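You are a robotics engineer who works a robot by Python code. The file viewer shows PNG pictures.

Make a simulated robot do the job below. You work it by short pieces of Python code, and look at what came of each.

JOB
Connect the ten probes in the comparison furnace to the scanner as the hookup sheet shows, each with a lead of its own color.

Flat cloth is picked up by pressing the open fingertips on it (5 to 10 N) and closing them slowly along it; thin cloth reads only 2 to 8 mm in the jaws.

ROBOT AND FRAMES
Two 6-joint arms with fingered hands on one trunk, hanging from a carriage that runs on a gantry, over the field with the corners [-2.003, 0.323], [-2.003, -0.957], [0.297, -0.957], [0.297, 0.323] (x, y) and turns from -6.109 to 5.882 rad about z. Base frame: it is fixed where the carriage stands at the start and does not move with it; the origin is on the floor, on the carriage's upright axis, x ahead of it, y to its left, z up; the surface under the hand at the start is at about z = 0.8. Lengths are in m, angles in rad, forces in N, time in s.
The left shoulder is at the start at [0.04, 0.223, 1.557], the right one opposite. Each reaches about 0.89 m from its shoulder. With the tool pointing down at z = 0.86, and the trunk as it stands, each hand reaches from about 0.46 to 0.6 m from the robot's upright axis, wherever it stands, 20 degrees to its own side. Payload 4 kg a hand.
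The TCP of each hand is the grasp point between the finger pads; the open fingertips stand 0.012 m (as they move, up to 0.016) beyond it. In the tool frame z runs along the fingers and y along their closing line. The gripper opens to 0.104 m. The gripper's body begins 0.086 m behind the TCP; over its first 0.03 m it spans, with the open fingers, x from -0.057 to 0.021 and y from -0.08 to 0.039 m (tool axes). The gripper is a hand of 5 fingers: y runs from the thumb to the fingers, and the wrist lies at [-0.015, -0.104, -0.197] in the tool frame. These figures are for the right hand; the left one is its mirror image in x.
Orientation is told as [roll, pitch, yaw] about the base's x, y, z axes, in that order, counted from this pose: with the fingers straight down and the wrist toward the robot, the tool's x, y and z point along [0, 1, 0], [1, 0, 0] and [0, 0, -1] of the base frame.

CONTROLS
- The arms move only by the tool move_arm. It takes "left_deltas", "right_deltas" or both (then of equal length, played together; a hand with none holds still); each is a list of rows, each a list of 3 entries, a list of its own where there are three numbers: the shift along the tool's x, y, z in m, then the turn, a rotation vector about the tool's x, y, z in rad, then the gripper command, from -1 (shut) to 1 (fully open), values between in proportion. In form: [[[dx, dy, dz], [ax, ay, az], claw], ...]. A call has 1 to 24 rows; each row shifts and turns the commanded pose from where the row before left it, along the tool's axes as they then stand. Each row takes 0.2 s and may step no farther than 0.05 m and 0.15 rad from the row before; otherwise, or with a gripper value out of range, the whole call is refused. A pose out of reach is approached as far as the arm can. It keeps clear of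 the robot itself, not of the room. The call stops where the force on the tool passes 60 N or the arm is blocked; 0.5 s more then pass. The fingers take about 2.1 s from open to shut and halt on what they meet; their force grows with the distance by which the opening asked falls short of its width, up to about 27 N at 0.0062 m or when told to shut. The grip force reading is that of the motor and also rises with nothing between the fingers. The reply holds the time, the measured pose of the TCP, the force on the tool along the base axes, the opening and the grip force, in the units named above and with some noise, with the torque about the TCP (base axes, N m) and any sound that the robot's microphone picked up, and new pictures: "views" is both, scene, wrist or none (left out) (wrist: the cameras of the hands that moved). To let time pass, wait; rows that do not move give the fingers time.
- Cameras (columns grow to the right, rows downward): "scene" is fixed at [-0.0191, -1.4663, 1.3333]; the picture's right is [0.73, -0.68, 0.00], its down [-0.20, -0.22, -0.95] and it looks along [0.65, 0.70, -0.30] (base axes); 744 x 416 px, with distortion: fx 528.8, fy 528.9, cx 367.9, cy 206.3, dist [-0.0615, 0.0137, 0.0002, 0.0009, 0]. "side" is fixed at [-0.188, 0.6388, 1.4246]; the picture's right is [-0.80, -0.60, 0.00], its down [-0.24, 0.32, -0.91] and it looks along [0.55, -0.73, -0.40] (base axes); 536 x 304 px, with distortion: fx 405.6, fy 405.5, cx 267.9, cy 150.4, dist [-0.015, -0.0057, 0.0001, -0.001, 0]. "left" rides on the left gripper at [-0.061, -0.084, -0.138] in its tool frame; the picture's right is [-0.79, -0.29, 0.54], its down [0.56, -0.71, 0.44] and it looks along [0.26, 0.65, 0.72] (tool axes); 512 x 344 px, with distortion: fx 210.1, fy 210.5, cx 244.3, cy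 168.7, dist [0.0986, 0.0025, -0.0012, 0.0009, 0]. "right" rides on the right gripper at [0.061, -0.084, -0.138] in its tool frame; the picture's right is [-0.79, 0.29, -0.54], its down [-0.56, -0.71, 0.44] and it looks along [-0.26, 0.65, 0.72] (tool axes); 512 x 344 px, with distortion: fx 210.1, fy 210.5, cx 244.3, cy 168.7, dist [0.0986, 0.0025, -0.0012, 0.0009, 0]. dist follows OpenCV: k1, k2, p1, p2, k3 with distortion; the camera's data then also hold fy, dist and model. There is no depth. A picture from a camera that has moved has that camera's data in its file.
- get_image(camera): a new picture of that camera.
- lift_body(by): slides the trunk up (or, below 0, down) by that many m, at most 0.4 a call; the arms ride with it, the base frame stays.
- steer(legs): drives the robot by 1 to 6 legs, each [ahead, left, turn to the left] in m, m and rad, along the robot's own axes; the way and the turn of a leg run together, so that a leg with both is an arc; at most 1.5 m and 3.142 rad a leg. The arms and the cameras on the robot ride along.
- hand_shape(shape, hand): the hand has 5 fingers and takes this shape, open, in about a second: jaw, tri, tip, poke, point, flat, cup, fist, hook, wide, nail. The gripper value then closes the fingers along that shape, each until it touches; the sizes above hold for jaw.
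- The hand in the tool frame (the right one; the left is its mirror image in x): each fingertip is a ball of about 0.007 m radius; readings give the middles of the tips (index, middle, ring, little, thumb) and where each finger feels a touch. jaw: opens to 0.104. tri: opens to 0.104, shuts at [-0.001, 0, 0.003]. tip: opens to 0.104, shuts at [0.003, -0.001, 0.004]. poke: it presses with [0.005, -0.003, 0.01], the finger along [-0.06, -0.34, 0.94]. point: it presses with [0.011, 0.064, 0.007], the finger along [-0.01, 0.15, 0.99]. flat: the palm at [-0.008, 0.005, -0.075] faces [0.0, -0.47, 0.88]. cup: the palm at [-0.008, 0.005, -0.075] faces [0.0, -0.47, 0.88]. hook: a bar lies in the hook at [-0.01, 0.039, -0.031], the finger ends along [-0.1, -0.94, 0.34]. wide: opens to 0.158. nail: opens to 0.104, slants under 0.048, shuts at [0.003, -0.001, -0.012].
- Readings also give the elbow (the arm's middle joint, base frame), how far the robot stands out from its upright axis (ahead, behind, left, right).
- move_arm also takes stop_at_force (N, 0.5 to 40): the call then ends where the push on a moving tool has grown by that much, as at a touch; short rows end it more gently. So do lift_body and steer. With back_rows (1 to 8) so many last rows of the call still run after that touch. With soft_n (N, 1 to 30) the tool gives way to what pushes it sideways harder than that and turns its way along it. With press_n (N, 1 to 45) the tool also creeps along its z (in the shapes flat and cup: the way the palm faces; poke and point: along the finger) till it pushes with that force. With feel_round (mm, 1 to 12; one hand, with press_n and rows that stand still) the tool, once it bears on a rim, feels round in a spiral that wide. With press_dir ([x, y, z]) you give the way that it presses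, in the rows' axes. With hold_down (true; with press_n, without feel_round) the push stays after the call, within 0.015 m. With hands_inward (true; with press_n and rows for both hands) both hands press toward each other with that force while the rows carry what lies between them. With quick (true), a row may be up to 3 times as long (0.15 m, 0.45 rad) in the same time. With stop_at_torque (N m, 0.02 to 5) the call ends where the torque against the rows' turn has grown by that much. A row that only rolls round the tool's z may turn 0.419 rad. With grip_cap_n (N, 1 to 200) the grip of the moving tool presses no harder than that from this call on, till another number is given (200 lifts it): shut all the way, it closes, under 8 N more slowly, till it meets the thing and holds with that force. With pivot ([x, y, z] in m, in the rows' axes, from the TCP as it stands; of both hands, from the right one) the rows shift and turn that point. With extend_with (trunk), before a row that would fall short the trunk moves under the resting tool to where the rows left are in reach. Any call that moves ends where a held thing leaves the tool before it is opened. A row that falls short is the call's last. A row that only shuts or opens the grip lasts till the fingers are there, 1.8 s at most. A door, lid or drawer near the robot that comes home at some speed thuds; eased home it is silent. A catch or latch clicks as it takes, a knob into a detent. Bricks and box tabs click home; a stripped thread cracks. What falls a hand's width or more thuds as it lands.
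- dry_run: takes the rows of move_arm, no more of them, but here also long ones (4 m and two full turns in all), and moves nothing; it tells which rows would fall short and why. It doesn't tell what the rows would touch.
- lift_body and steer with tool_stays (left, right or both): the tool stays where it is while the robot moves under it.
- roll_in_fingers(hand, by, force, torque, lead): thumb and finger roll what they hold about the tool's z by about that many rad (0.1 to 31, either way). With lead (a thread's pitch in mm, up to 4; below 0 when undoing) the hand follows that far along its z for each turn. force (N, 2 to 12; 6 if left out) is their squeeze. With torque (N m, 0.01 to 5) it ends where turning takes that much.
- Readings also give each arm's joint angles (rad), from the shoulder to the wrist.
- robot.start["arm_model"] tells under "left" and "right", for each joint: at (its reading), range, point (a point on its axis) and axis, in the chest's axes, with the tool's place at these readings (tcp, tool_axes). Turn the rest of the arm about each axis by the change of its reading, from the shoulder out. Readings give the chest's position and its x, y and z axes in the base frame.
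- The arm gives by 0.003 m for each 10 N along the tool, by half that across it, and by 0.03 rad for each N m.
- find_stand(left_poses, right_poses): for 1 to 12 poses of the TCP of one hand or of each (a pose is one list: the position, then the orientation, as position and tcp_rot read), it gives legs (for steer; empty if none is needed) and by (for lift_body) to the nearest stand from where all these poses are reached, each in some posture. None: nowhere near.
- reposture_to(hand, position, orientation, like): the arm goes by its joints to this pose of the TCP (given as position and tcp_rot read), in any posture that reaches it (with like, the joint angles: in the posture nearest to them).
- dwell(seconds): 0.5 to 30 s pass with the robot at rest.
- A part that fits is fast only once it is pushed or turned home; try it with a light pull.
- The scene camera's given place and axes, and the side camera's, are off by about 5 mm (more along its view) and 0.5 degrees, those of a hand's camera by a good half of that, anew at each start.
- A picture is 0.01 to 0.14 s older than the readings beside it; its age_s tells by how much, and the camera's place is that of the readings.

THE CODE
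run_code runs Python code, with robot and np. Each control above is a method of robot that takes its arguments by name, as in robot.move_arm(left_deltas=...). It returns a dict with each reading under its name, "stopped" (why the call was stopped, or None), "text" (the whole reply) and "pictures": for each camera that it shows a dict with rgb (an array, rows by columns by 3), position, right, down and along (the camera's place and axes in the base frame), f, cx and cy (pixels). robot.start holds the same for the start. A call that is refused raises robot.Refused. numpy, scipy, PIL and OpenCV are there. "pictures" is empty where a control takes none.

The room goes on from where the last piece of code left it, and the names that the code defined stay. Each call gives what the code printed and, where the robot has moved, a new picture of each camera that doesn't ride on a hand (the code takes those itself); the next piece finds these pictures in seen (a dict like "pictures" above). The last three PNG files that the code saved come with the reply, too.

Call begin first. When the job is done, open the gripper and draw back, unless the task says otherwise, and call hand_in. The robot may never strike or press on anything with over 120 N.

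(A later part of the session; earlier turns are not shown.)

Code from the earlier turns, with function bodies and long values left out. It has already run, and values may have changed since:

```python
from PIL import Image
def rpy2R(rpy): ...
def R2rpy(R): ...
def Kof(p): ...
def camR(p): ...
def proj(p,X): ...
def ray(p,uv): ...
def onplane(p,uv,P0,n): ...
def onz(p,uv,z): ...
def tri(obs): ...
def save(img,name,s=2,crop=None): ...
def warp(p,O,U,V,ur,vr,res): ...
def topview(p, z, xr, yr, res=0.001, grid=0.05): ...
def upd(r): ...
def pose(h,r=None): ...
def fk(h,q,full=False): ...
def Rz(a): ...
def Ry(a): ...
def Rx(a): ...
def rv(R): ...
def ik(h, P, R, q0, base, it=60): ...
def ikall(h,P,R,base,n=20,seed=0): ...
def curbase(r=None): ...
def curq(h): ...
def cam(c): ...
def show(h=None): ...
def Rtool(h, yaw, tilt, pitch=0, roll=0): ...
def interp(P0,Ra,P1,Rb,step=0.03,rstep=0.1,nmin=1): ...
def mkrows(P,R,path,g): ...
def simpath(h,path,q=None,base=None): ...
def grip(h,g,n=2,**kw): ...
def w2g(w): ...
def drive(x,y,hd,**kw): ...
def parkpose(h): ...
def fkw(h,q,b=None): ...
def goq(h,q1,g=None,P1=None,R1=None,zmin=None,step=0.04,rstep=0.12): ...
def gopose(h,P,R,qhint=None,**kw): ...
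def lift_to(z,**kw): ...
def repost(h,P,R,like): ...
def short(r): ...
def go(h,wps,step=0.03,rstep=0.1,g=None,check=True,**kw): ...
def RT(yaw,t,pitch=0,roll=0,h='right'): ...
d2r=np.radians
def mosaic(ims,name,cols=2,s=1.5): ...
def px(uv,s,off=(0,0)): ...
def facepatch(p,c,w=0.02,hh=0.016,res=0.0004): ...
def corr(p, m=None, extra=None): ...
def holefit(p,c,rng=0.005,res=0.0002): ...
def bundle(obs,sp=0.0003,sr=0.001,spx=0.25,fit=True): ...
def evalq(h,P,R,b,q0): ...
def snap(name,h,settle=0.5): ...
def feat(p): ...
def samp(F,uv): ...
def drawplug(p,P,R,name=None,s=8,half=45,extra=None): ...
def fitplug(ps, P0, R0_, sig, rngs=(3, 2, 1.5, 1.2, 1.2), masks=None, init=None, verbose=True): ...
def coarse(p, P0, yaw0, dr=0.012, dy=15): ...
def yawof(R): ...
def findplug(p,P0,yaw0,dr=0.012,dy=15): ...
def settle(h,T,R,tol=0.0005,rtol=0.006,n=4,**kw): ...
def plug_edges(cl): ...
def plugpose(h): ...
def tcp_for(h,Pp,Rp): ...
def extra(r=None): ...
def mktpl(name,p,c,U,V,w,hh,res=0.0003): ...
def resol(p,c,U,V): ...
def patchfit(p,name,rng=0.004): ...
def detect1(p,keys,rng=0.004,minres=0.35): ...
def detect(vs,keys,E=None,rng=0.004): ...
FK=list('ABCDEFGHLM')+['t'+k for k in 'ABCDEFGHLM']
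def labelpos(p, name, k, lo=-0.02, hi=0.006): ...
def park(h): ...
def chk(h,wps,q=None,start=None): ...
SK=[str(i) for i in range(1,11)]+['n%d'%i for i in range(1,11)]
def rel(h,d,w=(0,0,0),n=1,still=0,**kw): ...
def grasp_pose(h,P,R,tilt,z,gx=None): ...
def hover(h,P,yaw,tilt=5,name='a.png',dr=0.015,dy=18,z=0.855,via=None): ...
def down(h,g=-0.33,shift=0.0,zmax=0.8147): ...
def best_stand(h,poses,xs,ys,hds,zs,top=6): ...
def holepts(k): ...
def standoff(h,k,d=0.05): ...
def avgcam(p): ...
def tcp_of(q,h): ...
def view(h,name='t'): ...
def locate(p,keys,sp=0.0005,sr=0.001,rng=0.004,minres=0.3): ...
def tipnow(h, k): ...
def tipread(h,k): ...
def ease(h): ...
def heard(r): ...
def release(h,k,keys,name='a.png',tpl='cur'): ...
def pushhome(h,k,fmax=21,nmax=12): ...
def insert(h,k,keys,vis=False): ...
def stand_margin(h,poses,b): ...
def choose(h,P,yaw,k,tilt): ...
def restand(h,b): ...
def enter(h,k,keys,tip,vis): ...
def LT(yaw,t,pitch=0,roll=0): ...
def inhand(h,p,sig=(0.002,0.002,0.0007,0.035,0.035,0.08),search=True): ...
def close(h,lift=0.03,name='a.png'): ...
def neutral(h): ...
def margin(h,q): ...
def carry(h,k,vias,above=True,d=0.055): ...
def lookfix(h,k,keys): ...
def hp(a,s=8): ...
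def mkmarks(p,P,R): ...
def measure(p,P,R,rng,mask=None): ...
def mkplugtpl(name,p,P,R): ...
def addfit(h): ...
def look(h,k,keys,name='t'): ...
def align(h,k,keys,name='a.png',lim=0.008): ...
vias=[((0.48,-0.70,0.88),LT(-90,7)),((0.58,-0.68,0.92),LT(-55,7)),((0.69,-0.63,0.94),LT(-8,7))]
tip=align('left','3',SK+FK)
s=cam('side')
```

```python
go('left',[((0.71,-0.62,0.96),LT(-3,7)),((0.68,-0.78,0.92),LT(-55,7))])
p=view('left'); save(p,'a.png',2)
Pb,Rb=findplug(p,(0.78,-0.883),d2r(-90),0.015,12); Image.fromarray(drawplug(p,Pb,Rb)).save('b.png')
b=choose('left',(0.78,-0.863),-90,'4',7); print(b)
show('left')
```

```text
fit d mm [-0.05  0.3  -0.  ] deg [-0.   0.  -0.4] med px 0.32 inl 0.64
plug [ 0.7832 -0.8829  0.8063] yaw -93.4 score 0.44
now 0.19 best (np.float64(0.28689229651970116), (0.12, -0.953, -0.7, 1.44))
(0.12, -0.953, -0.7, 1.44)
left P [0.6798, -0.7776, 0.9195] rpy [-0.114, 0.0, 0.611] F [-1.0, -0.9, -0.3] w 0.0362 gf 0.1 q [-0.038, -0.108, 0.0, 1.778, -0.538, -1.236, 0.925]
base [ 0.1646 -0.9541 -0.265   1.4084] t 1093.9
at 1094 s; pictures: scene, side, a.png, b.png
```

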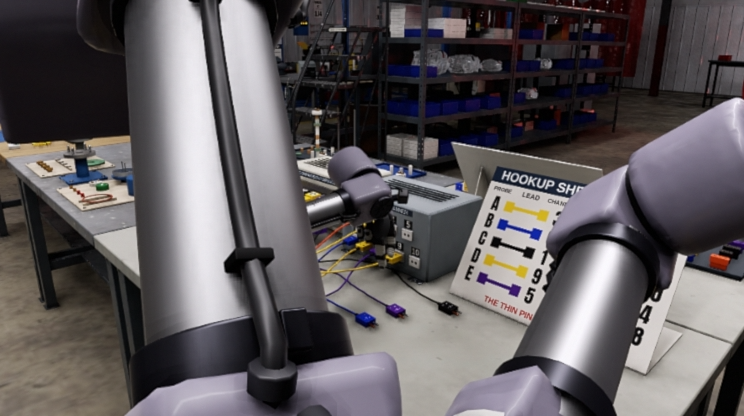

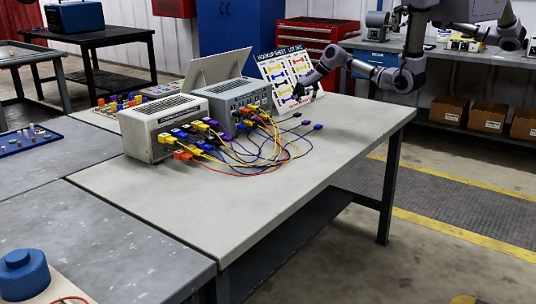

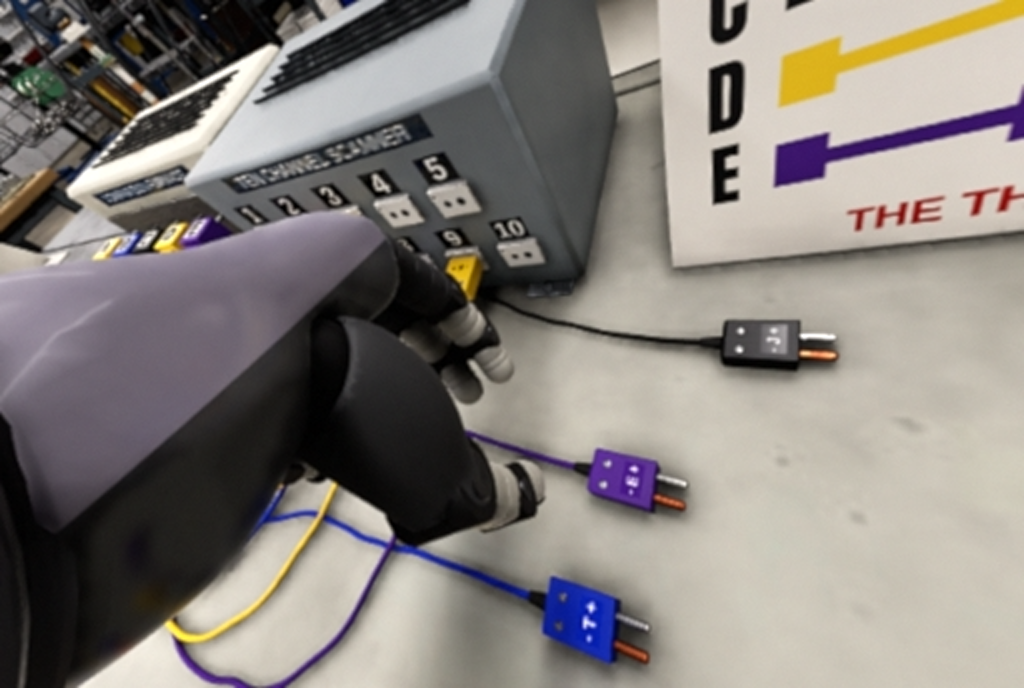

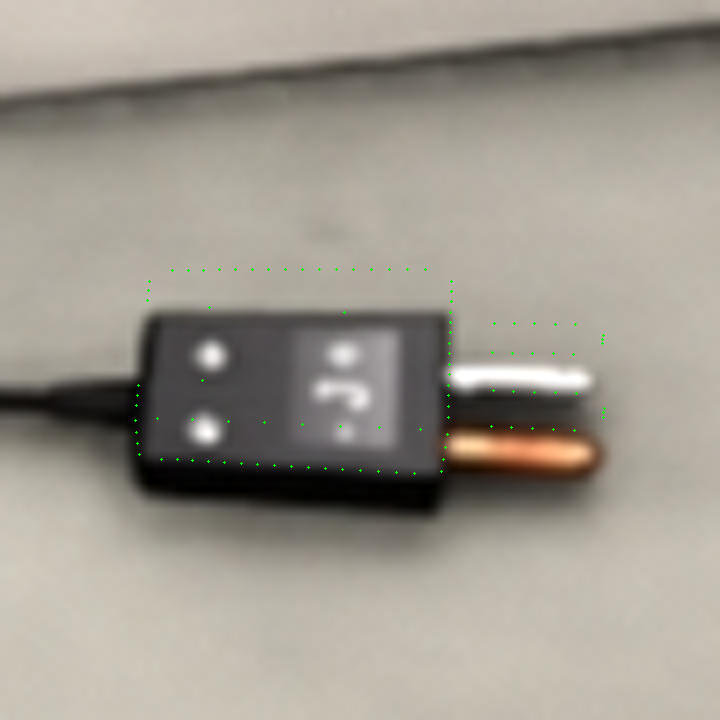

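```python
restand('left',(0.16,-0.953,-0.5,1.42))
chk('left',[((0.74,-0.84,0.90),LT(-80,7)),((0.776,-0.848,0.885),LT(-92,7)),((0.776,-0.863,0.812),LT(-92,7)),((0.70,-0.77,0.90),LT(-70,7)),((0.69,-0.70,0.94),LT(-20,7)),((0.815,-0.644,0.911),LT(0,7))])
hover('left',(0.776,-0.883),-92,7,via=[((0.74,-0.84,0.90),LT(-80,7))],dr=0.004,dy=6); show('left')
```

```text
stand [ 0.1546 -0.9526 -0.494   1.4181] [ 0.6803 -0.7782  0.9197]
[ 0.74 -0.84  0.9 ] [-0.07  0.19  1.72 -0.17 -1.09  0.81] err 0.0000 marg 0.44 j6 1.09
[ 0.776 -0.848  0.885] [ 0.02  0.25  1.58  0.03 -0.98  0.57] err 0.0000 marg 0.45 j6 0.98
[ 0.776 -0.863  0.812] [ 0.08  0.17  1.29 -0.05 -0.74  0.57] err 0.0000 marg 0.42 j6 0.74
[ 0.7  -0.77  0.9 ] [-0.27  0.32  1.85 -0.19 -1.11  1.09] err 0.0000 marg 0.43 j6 0.79
[ 0.69 -0.7   0.94] [-0.16  0.34  1.85 -0.33 -1.7   1.77] err 0.0000 marg 0.31 j6 1.15
[ 0.815 -0.644  0.911] [ 0.28  0.42  1.16 -0.24 -1.6   1.96] err 0.0000 marg 0.31 j6 1.60
fit d mm [-0.45  1.52 -0.  ] deg [ 0.   0.  -1.4] med px 0.30 inl 0.71
plug [ 0.7771 -0.8836  0.8063] yaw -93.4 score 0.52
left P [0.7774, -0.8482, 0.8547] rpy [-0.122, 0.0, -0.033] F [1.2, -0.1, -0.1] w 0.0488 gf 0.1 q [0.033, 0.225, 0.0, 1.47, 0.002, -0.883, 0.571]
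base [ 0.1545 -0.9525 -0.494   1.4181] t 1100.3
at 1100 s; pictures: scene, side, a.png
```

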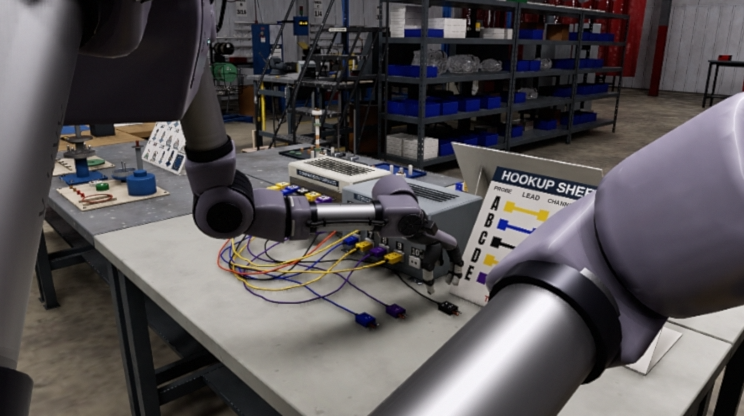

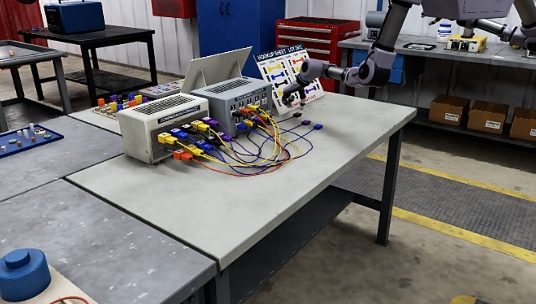

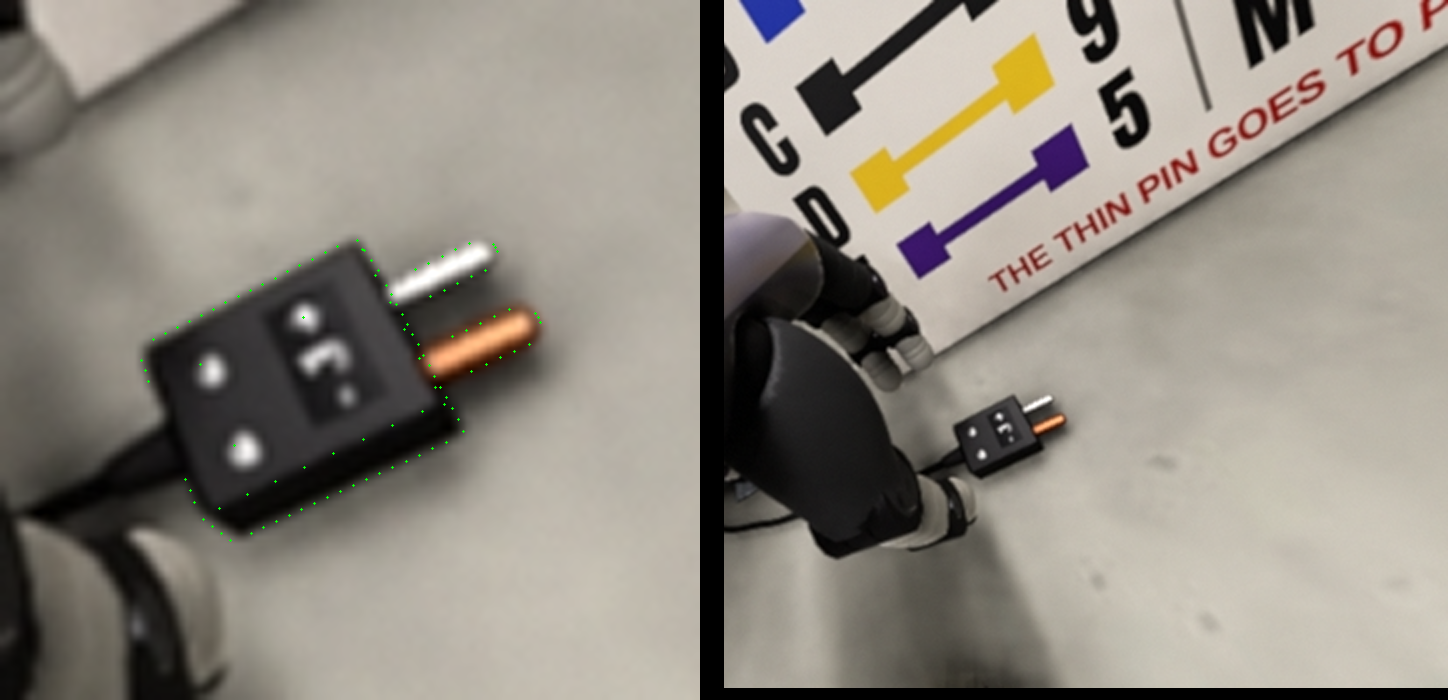

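```python
down('left'); close('left',name='b.png')
```

```text
fit d mm [-0.64 -0.22 -0.  ] deg [0.  0.  0.8] med px 0.47 inl 0.55
plug [ 0.7762 -0.8839  0.8063] yaw -92.6 score 0.39
STOPPED: stopped in row 8 (left hand): the force on the tool changed by as much as was asked; the commanded pose now lies on the row's line, as far along as the tool got
down z 0.8115 F [-0.42, 0.37, 2.06] touch [None, [0.0138, 0.0221, 0.0118], None, None, None]
fit d mm [-0.66 -0.97 -0.  ] deg [0.  0.  2.4] med px 0.53 inl 0.47
plug [ 0.7751 -0.8842  0.8063] yaw -93.2 score 0.35
plug in tool [-19.1  -0.6   7.5]
closed w 0.0181 gf 27.1 z 0.8110 F [-0.79, -0.13, 1.63] touch [[-0.0071, 0.0123, 0.0039], [0.0102, 0.0139, 0.0034], None, None, [0.0002, -0.0132, 0.0032]]
fit d mm [-0.    0.01 -0.02] deg [-0.1  0.2 -1.4] med px 0.45 inl 0.56
tips in tool mm [-34.24  -1.07  10.76] copper a* 26
fit d mm [-0.13  0.21 -0.16] deg [-0.   0.4 -0.5] med px 0.26 inl 0.75
tips in tool mm [-34.06  -1.15  11.14] copper a* 29
F [0.1, -0.07, -0.53] w 0.018
at 1110 s; pictures: scene, side, b.png
```

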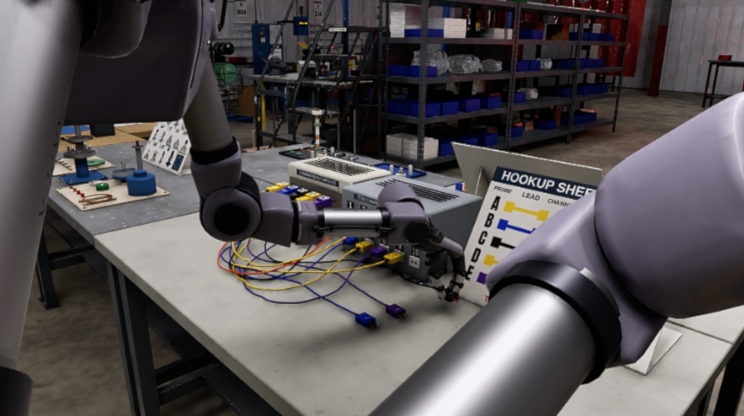

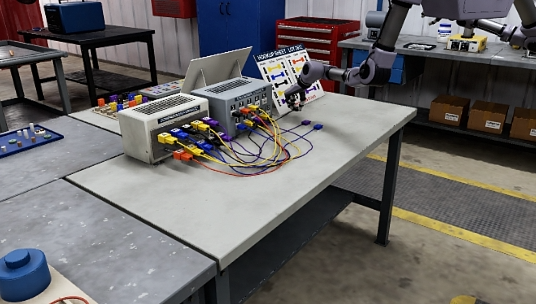

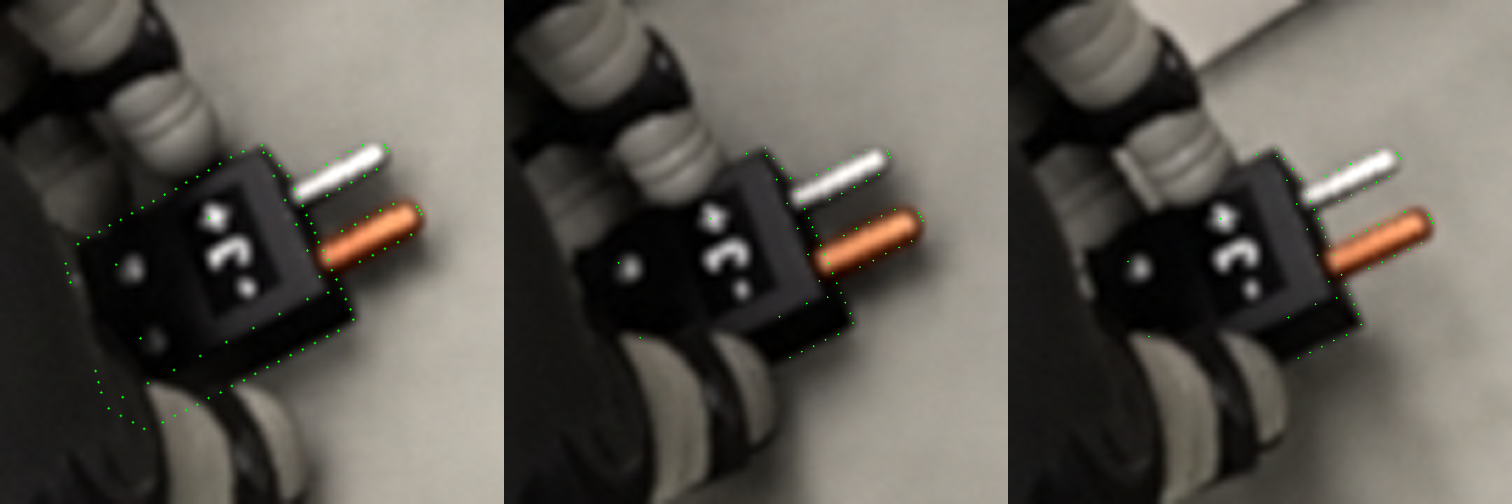

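```python
r=go('left',[((0.75,-0.835,0.89),LT(-90,7)),((0.67,-0.76,0.92),LT(-85,7)),((0.65,-0.70,0.935),LT(-55,7))],step=0.012,rstep=0.06); print(r['stopped']); show('left')
p=view('left'); save(p,'a.png',2)
save(cam('side'),'c.png',5,(160,90,390,200)); save(cam('scene'),'b.png',4,(190,170,480,380))
```

```text
None
left P [0.6496, -0.7026, 0.9358] rpy [-0.127, -0.002, 0.607] F [0.2, 0.6, 0.6] w 0.018 gf 26.5 q [-0.511, 0.503, 0.0, 2.068, -0.194, -1.276, 1.494]
base [ 0.1545 -0.9525 -0.494   1.4181] t 1115.9
at 1116 s; pictures: scene, side, a.png, c.png, b.png
```

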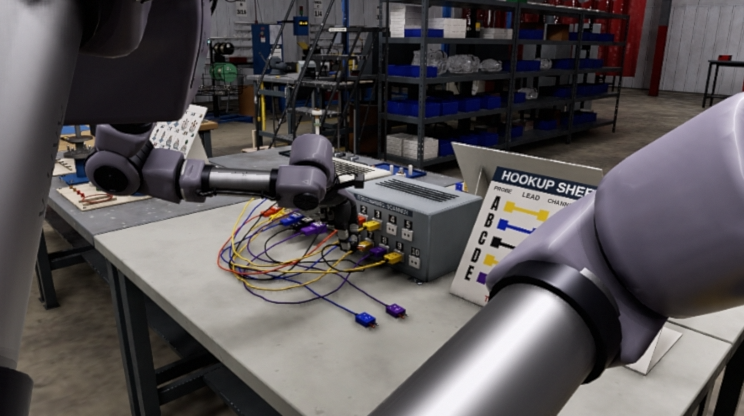

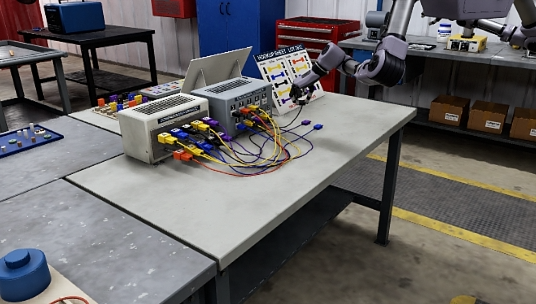

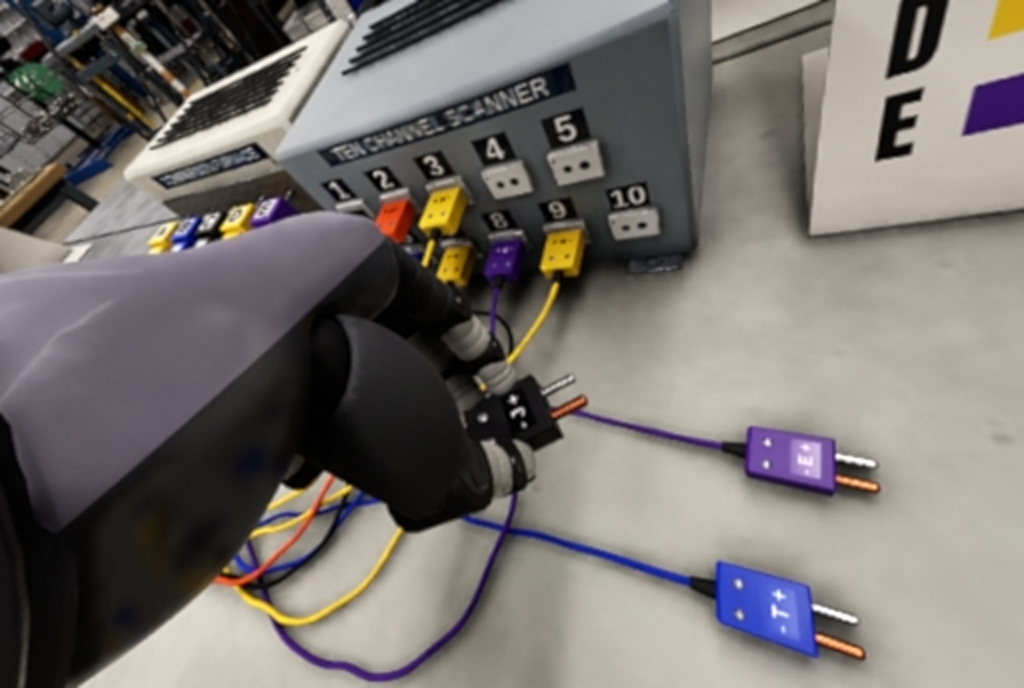

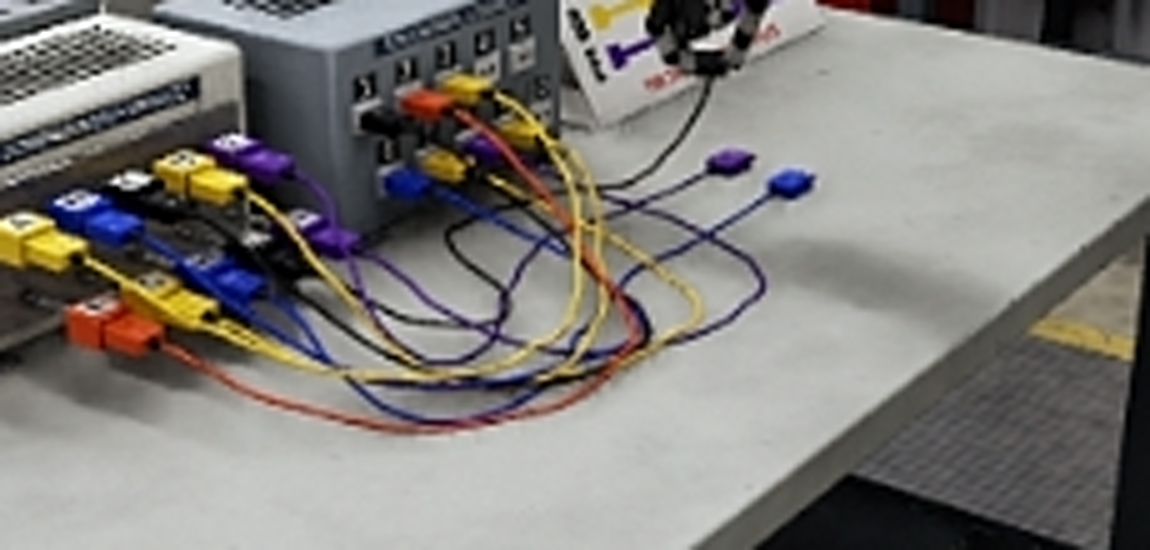

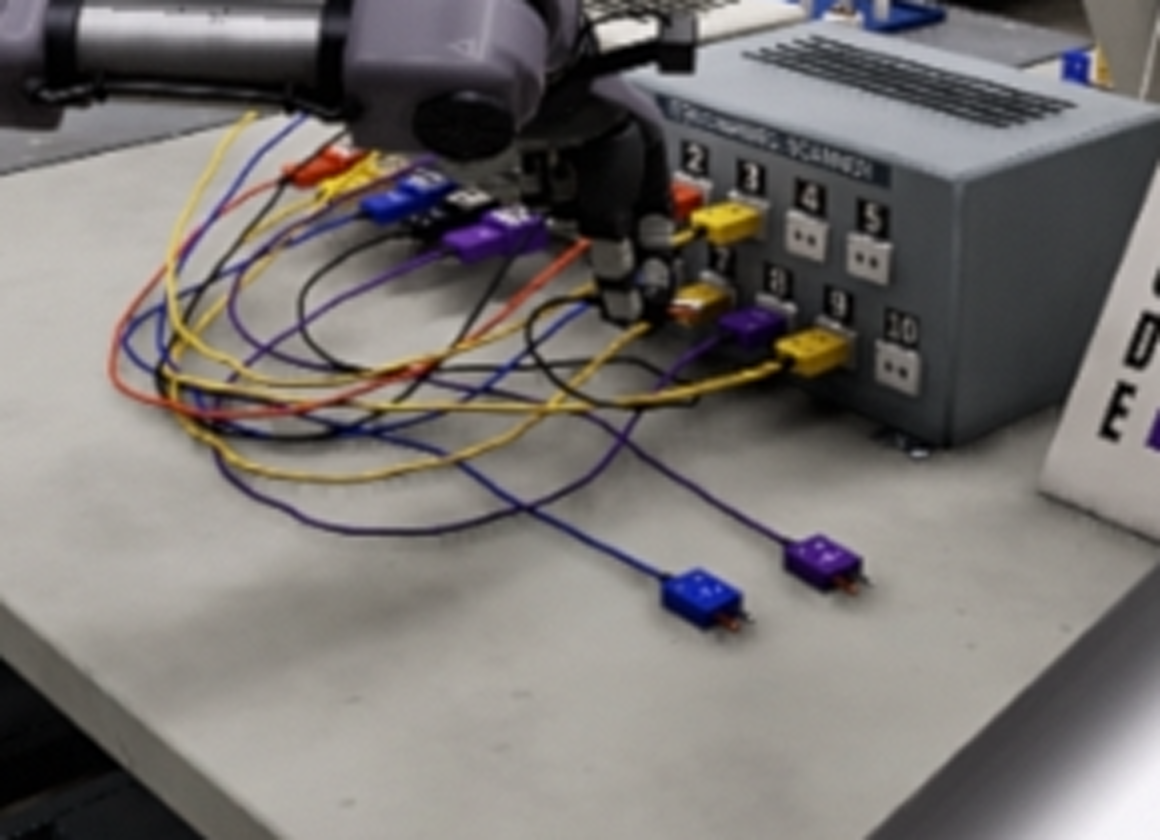

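```python
vias=[((0.68,-0.67,0.94),LT(-20,7)),((0.71,-0.65,0.94),LT(-4,7))]
T,R=standoff('left','4',0.055)
chk('left',vias+[(T,R),(T+[0.07,0,0],R)])
carry('left','4',vias,above=True,d=0.055)
tip=align('left','4',SK+FK)
save(cam('scene'),'b.png',4,(190,170,480,380))
```

```text
[ 0.68 -0.67  0.94] [-0.25  0.44  1.9  -0.23 -1.68  1.84] err 0.0002 marg 0.32 j6 1.31
[ 0.71 -0.65  0.94] [-0.09  0.46  1.73 -0.17 -1.81  2.01] err 0.0000 marg 0.19 j6 1.71
[ 0.7427 -0.6441  0.9111] [ 0.04  0.43  1.49 -0.2  -1.74  2.07] err 0.0000 marg 0.22 j6 1.74
[ 0.8127 -0.6441  0.9111] [ 0.28  0.42  1.16 -0.24 -1.62  2.  ] err 0.0000 marg 0.29 j6 1.62
locate ['4', '5', '10', 'n3', 'n4', 'n5', 'n9', 'n10'] shift [-0.6  0.7 -0.2] res 0.13
fit d mm [ 0.21 -0.09 -0.13] deg [-0.   0.3  1.1] med px 0.35 inl 0.66
tips in tool mm [-34.42  -0.52  11.07] copper a* 19
tip-hole mm [-54.08   2.66  -0.8 ] deg [0.3 0.1 0.8] F [-0.18, 0.07, -0.27] dev 0.5
locate: NO landmarks
fit d mm [ 0.26 -0.05 -0.13] deg [0.  0.4 0.3] med px 0.27 inl 0.70
tips in tool mm [-34.45  -0.95  11.17] copper a* 22
tip-hole mm [-31.07   0.54  -0.1 ] deg [0.4 0.2 0.4] F [0.08, -0.17, -0.27] dev 0.2
at 1122 s; pictures: scene, side, a.png, b.png
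```

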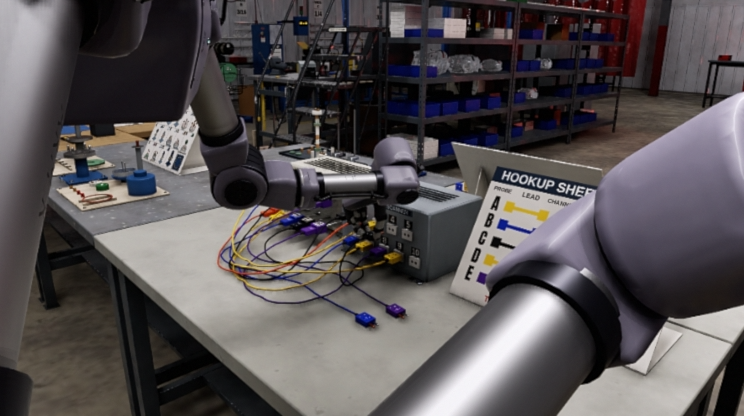

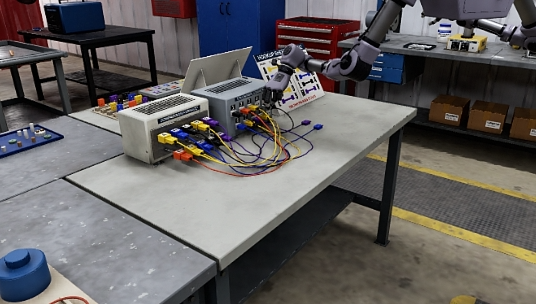

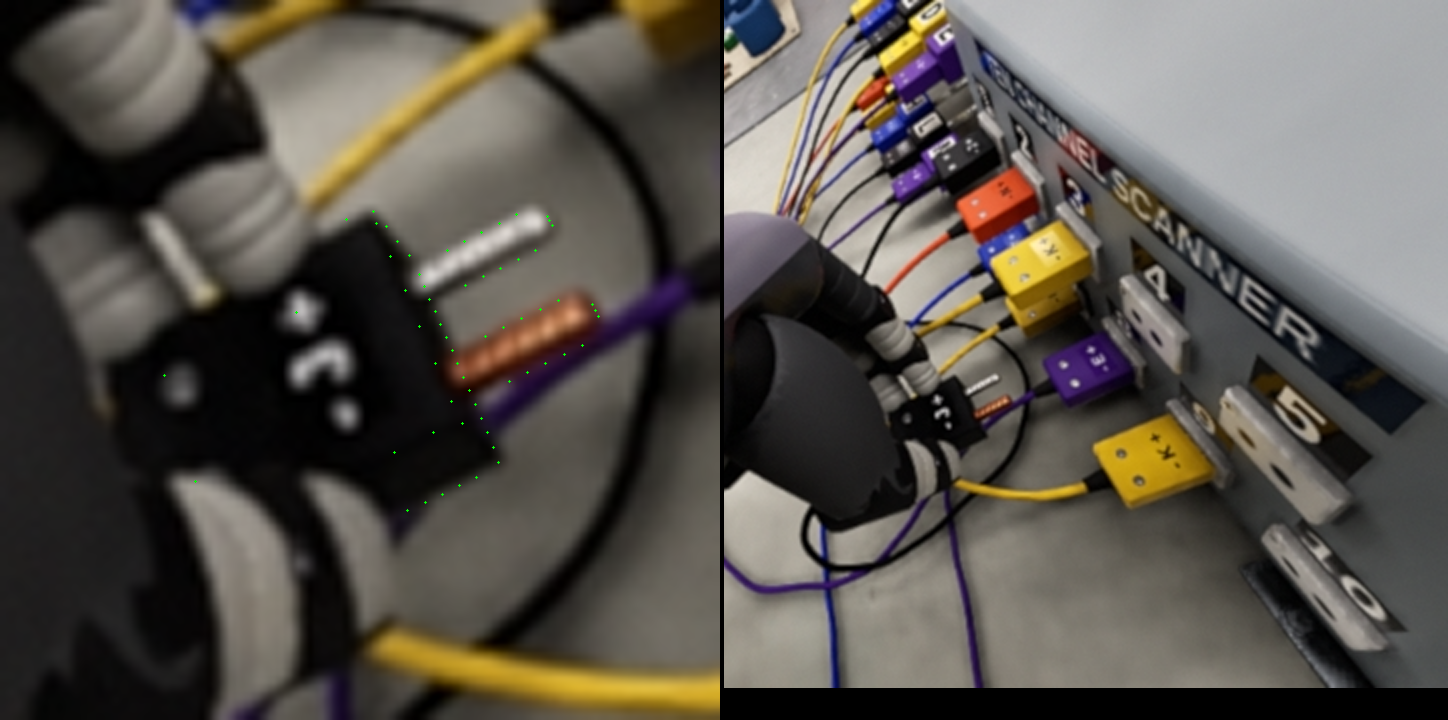

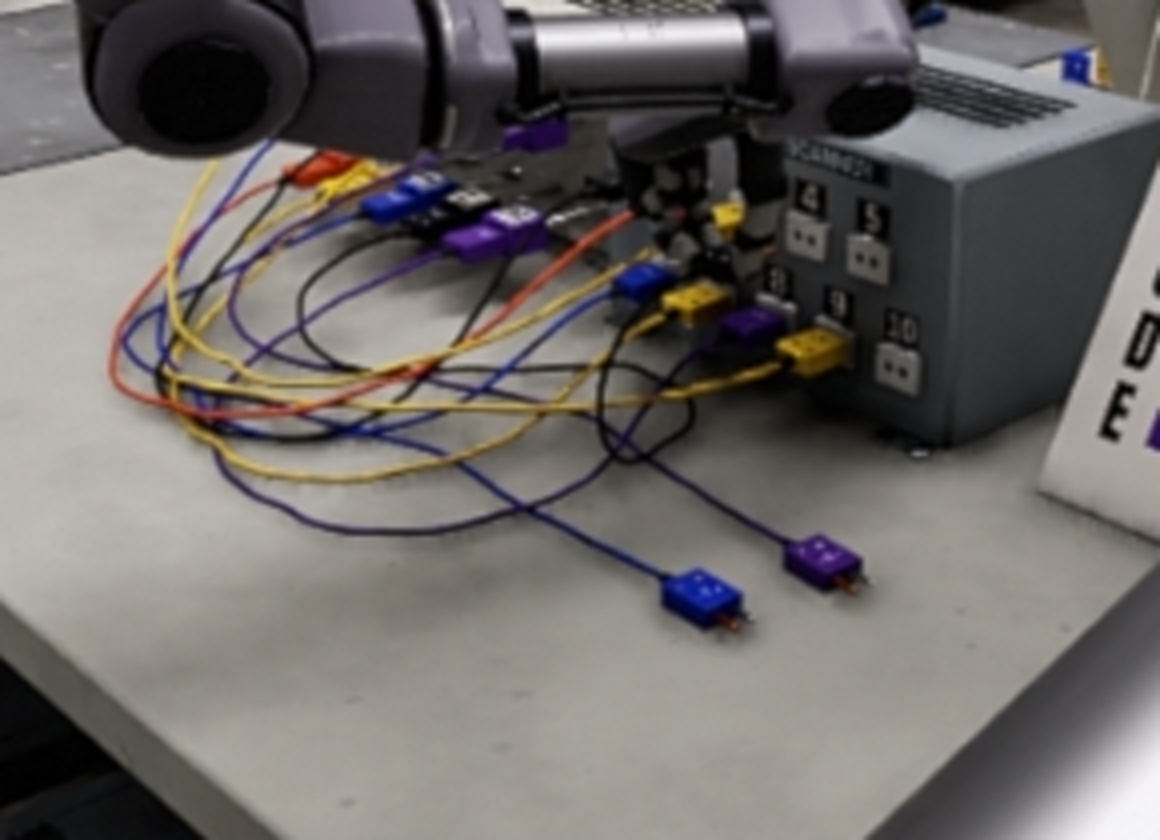

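```python
enter('left','4',SK+FK,tip+[0,0.0002,0],False); pushhome('left','4'); release('left','4',FK+SK)
save(cam('scene'),'b.png',4,(190,170,480,380))
```

```text
tip(read) mm [-3.9 -1.1 -0.6] F [-0.3, 0.06, -0.49] T [0.0, -0.01, -0.01] w 0.0177
  tip(read) mm [-3.8 -1.1 -0.6] F [0.18, 0.16, -0.23] T [-0.01, 0.01, -0.02] w 0.0177
  tip(read) mm [-1.9  0.  -0.5] F [0.41, -0.07, -0.2] T [-0.02, -0.03, -0.01] w 0.0177
  tip(read) mm [4.5 0.7 0. ] F [-2.33, -0.13, -0.5] T [0.0, 0.02, 0.01] w 0.0177
  push [7.2 0.2 0.6] F [-3.6  0.7 -0.8] 
  push [9.  0.8 1.4] F [-3.1  0.8 -1. ] 
  push [11.1  0.9  0.3] F [-7.9 -0.3  1. ] 
  push [12.4 -0.1 -0.7] F [-12.   -1.    2.2] 
  push [14.7  0.1  0.5] F [-9.5 -0.2 -1. ] snap
  push [16.5 -0.7  1.8] F [-12.9   0.   -0.6] 
  eased F [-1.73, -0.62, -2.54]
locate ['5', 'n3', 'n4', 'n5', 'n10'] shift [-0.7  0.6  0.1] res 0.13
AFTER RELEASE 4 gap -0.2 side 0.2 sc 0.96
at 1145 s; pictures: scene, side, a.png, b.png
```

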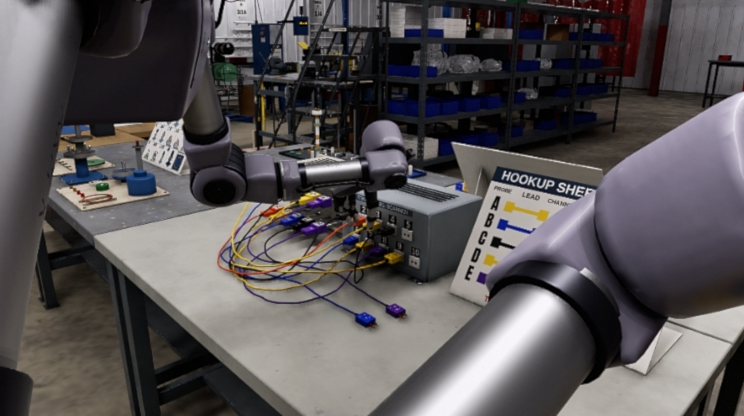

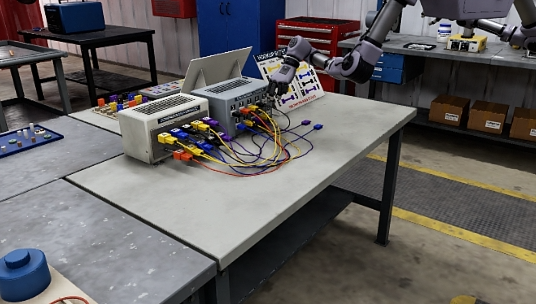

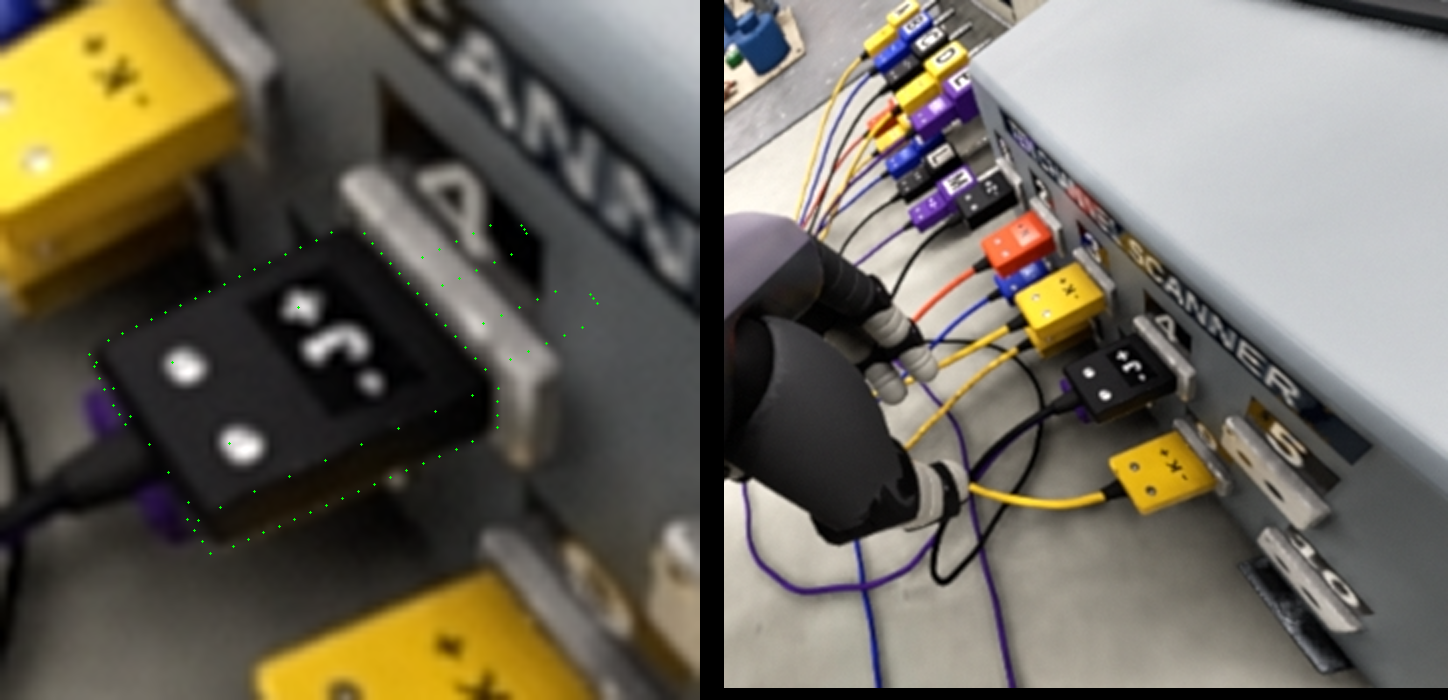

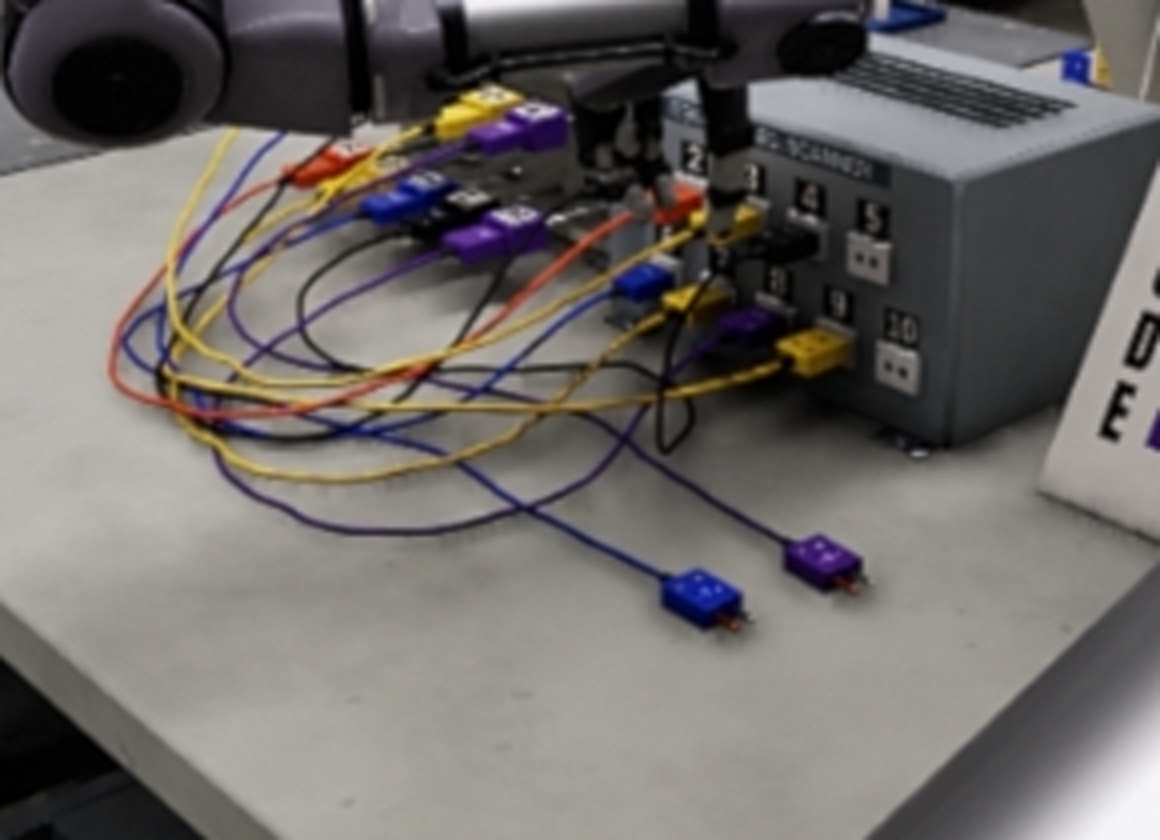

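```python
go('left',[((0.71,-0.66,0.96),LT(-5,7)),((0.66,-0.74,0.93),LT(-50,7))])
b=choose('left',(0.618,-0.787),-90,'10',7); print(b)
restand('left',b)
chk('left',[((0.63,-0.77,0.90),LT(-75,7)),((0.618,-0.772,0.885),LT(-90,7)),((0.618,-0.787,0.812),LT(-90,7)),((0.67,-0.76,0.88),LT(-45,7)),((0.745,-0.75,0.855),LT(0,7)),((0.815,-0.719,0.851),LT(0,7))])
hover('left',(0.618,-0.807),-90,7,via=[((0.63,-0.77,0.90),LT(-75,7))]); show('left')
```

```text
now 0.16 best (np.float64(0.29452659121640457), (0.2, -0.953, -0.55, 1.44))
(0.2, -0.953, -0.55, 1.44)
stand [ 0.2001 -0.9527 -0.554   1.4393] [ 0.6621 -0.7412  0.9281]
[ 0.63 -0.77  0.9 ] [-0.65  0.24  2.02 -0.35 -0.93  1.2 ] err 0.0000 marg 0.48 j6 0.93
[ 0.618 -0.772  0.885] [-0.71  0.31  2.   -0.22 -0.74  0.99] err 0.0000 marg 0.45 j6 0.74
[ 0.618 -0.787  0.812] [-0.58  0.18  1.71 -0.31 -0.57  0.96] err 0.0000 marg 0.43 j6 0.57
[ 0.67 -0.76  0.88] [-0.42  0.16  1.83 -0.51 -1.23  1.59] err 0.0000 marg 0.41 j6 0.60
[ 0.745 -0.75   0.855] [ 0.02  0.17  1.36 -0.43 -1.63  2.17] err 0.0000 marg 0.38 j6 1.26
[ 0.815 -0.719  0.851] [ 0.19  0.27  1.1  -0.35 -1.51  2.14] err 0.0000 marg 0.40 j6 1.51
fit d mm [ 0.65 -0.6  -0.  ] deg [0.  0.  2.1] med px 0.34 inl 0.74
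plug [ 0.6191 -0.8036  0.8063] yaw -90.9 score 0.68
left P [0.6173, -0.7733, 0.8559] rpy [-0.119, 0.002, 0.003] F [-0.7, -0.6, 0.7] w 0.0481 gf 0.1 q [-0.665, 0.258, 0.0, 1.887, -0.257, -0.674, 0.974]
base [ 0.2002 -0.9528 -0.554   1.4393] t 1153.3
at 1153 s; pictures: scene, side, a.png
```

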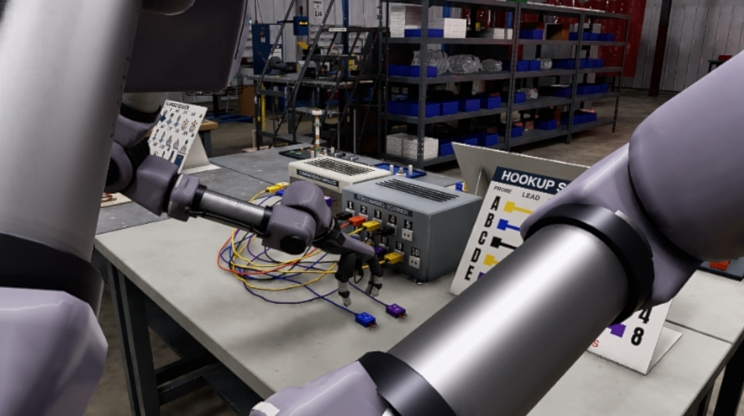

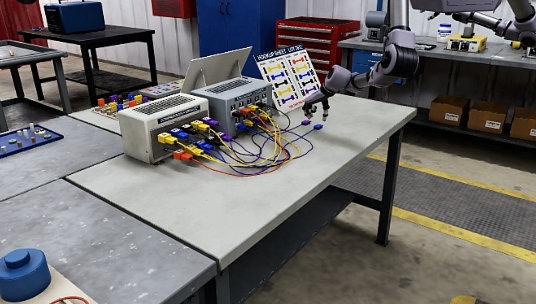

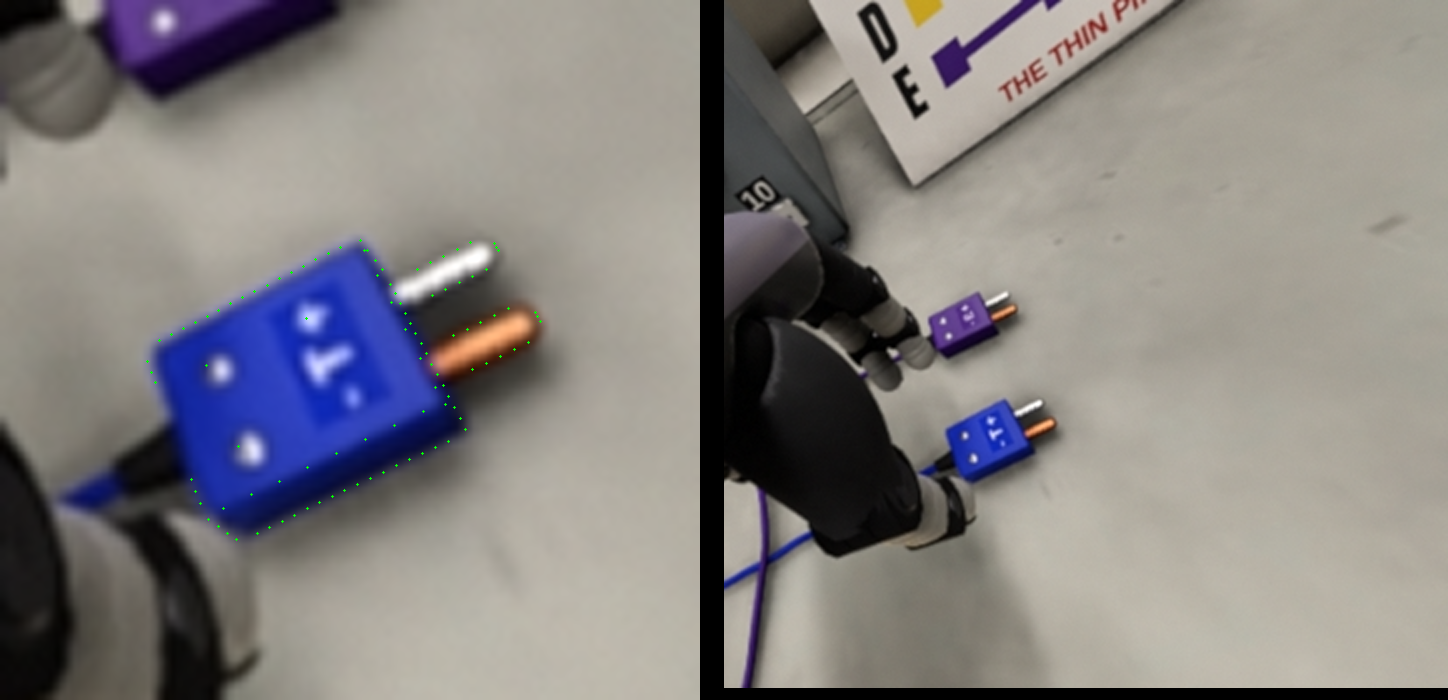

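```python
down('left'); close('left',name='b.png')
T,R=standoff('left','10',0.055)
vias=[((0.63,-0.775,0.86),LT(-80,7)),((0.67,-0.76,0.865),LT(-45,7)),(T+[-0.012,-0.028,0.006],LT(-4,7)),(T,R)]
r=go('left',vias,step=0.012,rstep=0.07); assert not r['stopped']
tip=align('left','10',SK+FK)
save(cam('side'),'c.png',5,(160,90,390,200))
```

```text
fit d mm [ 0.29  0.2  -0.  ] deg [-0.   0.  -1.4] med px 0.33 inl 0.70
plug [ 0.6188 -0.8029  0.8063] yaw -89.3 score 0.54
STOPPED: stopped in row 8 (left hand): the force on the tool changed by as much as was asked; the commanded pose now lies on the row's line, as far along as the tool got
down z 0.8125 F [0.51, 0.06, 2.66] touch [None, [0.0145, 0.0234, 0.0125], None, None, None]
fit d mm [ 0.3  -1.05 -0.  ] deg [ 0. -0.  2.] med px 0.34 inl 0.64
plug [ 0.6194 -0.8032  0.8063] yaw -90.3 score 0.56
plug in tool [-20.   -1.4   8.7]
closed w 0.0184 gf 27.3 z 0.8120 F [-0.37, 0.07, 0.6] touch [[-0.0074, 0.0118, 0.0034], [0.0103, 0.0121, 0.0045], None, None, [0.0001, -0.0126, 0.0021]]
fit d mm [ 0.06  0.23 -0.02] deg [-0.1  0.4  0.4] med px 0.44 inl 0.57
tips in tool mm [-35.45  -0.48  11.46] copper a* 28
fit d mm [-0.12  0.36 -0.05] deg [ 0.   0.2 -0.1] med px 0.21 inl 0.73
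tips in tool mm [-35.31  -0.38  11.59] copper a* 28
F [-0.02, 0.1, -0.43] w 0.0186
locate ['5', '10', 'n9', 'n10'] shift [-0.4  0.2  1.1] res 0.06
fit d mm [ 0.32  0.23 -0.11] deg [-0.   0.3  1.9] med px 0.24 inl 0.80
tips in tool mm [-35.72   0.64  11.81] copper a* 22
tip-hole mm [-54.48   1.3   -0.93] deg [ 0.1 -0.1  1. ] F [-0.21, -0.19, -0.38] dev 0.6
locate ['5', 'n5'] shift [-0.   0.8  0.7] res 0.06
fit d mm [ 0.07  0.47 -0.12] deg [-0.   0.8  0.2] med px 0.34 inl 0.73
tips in tool mm [-35.44  -0.09  12.03] copper a* 24
tip-hole mm [-30.53  -0.17   1.02] deg [ 0.   0.  -0.1] F [-0.18, 0.06, -0.51] dev 0.3
at 1171 s; pictures: scene, side, b.png, a.png, c.png
```

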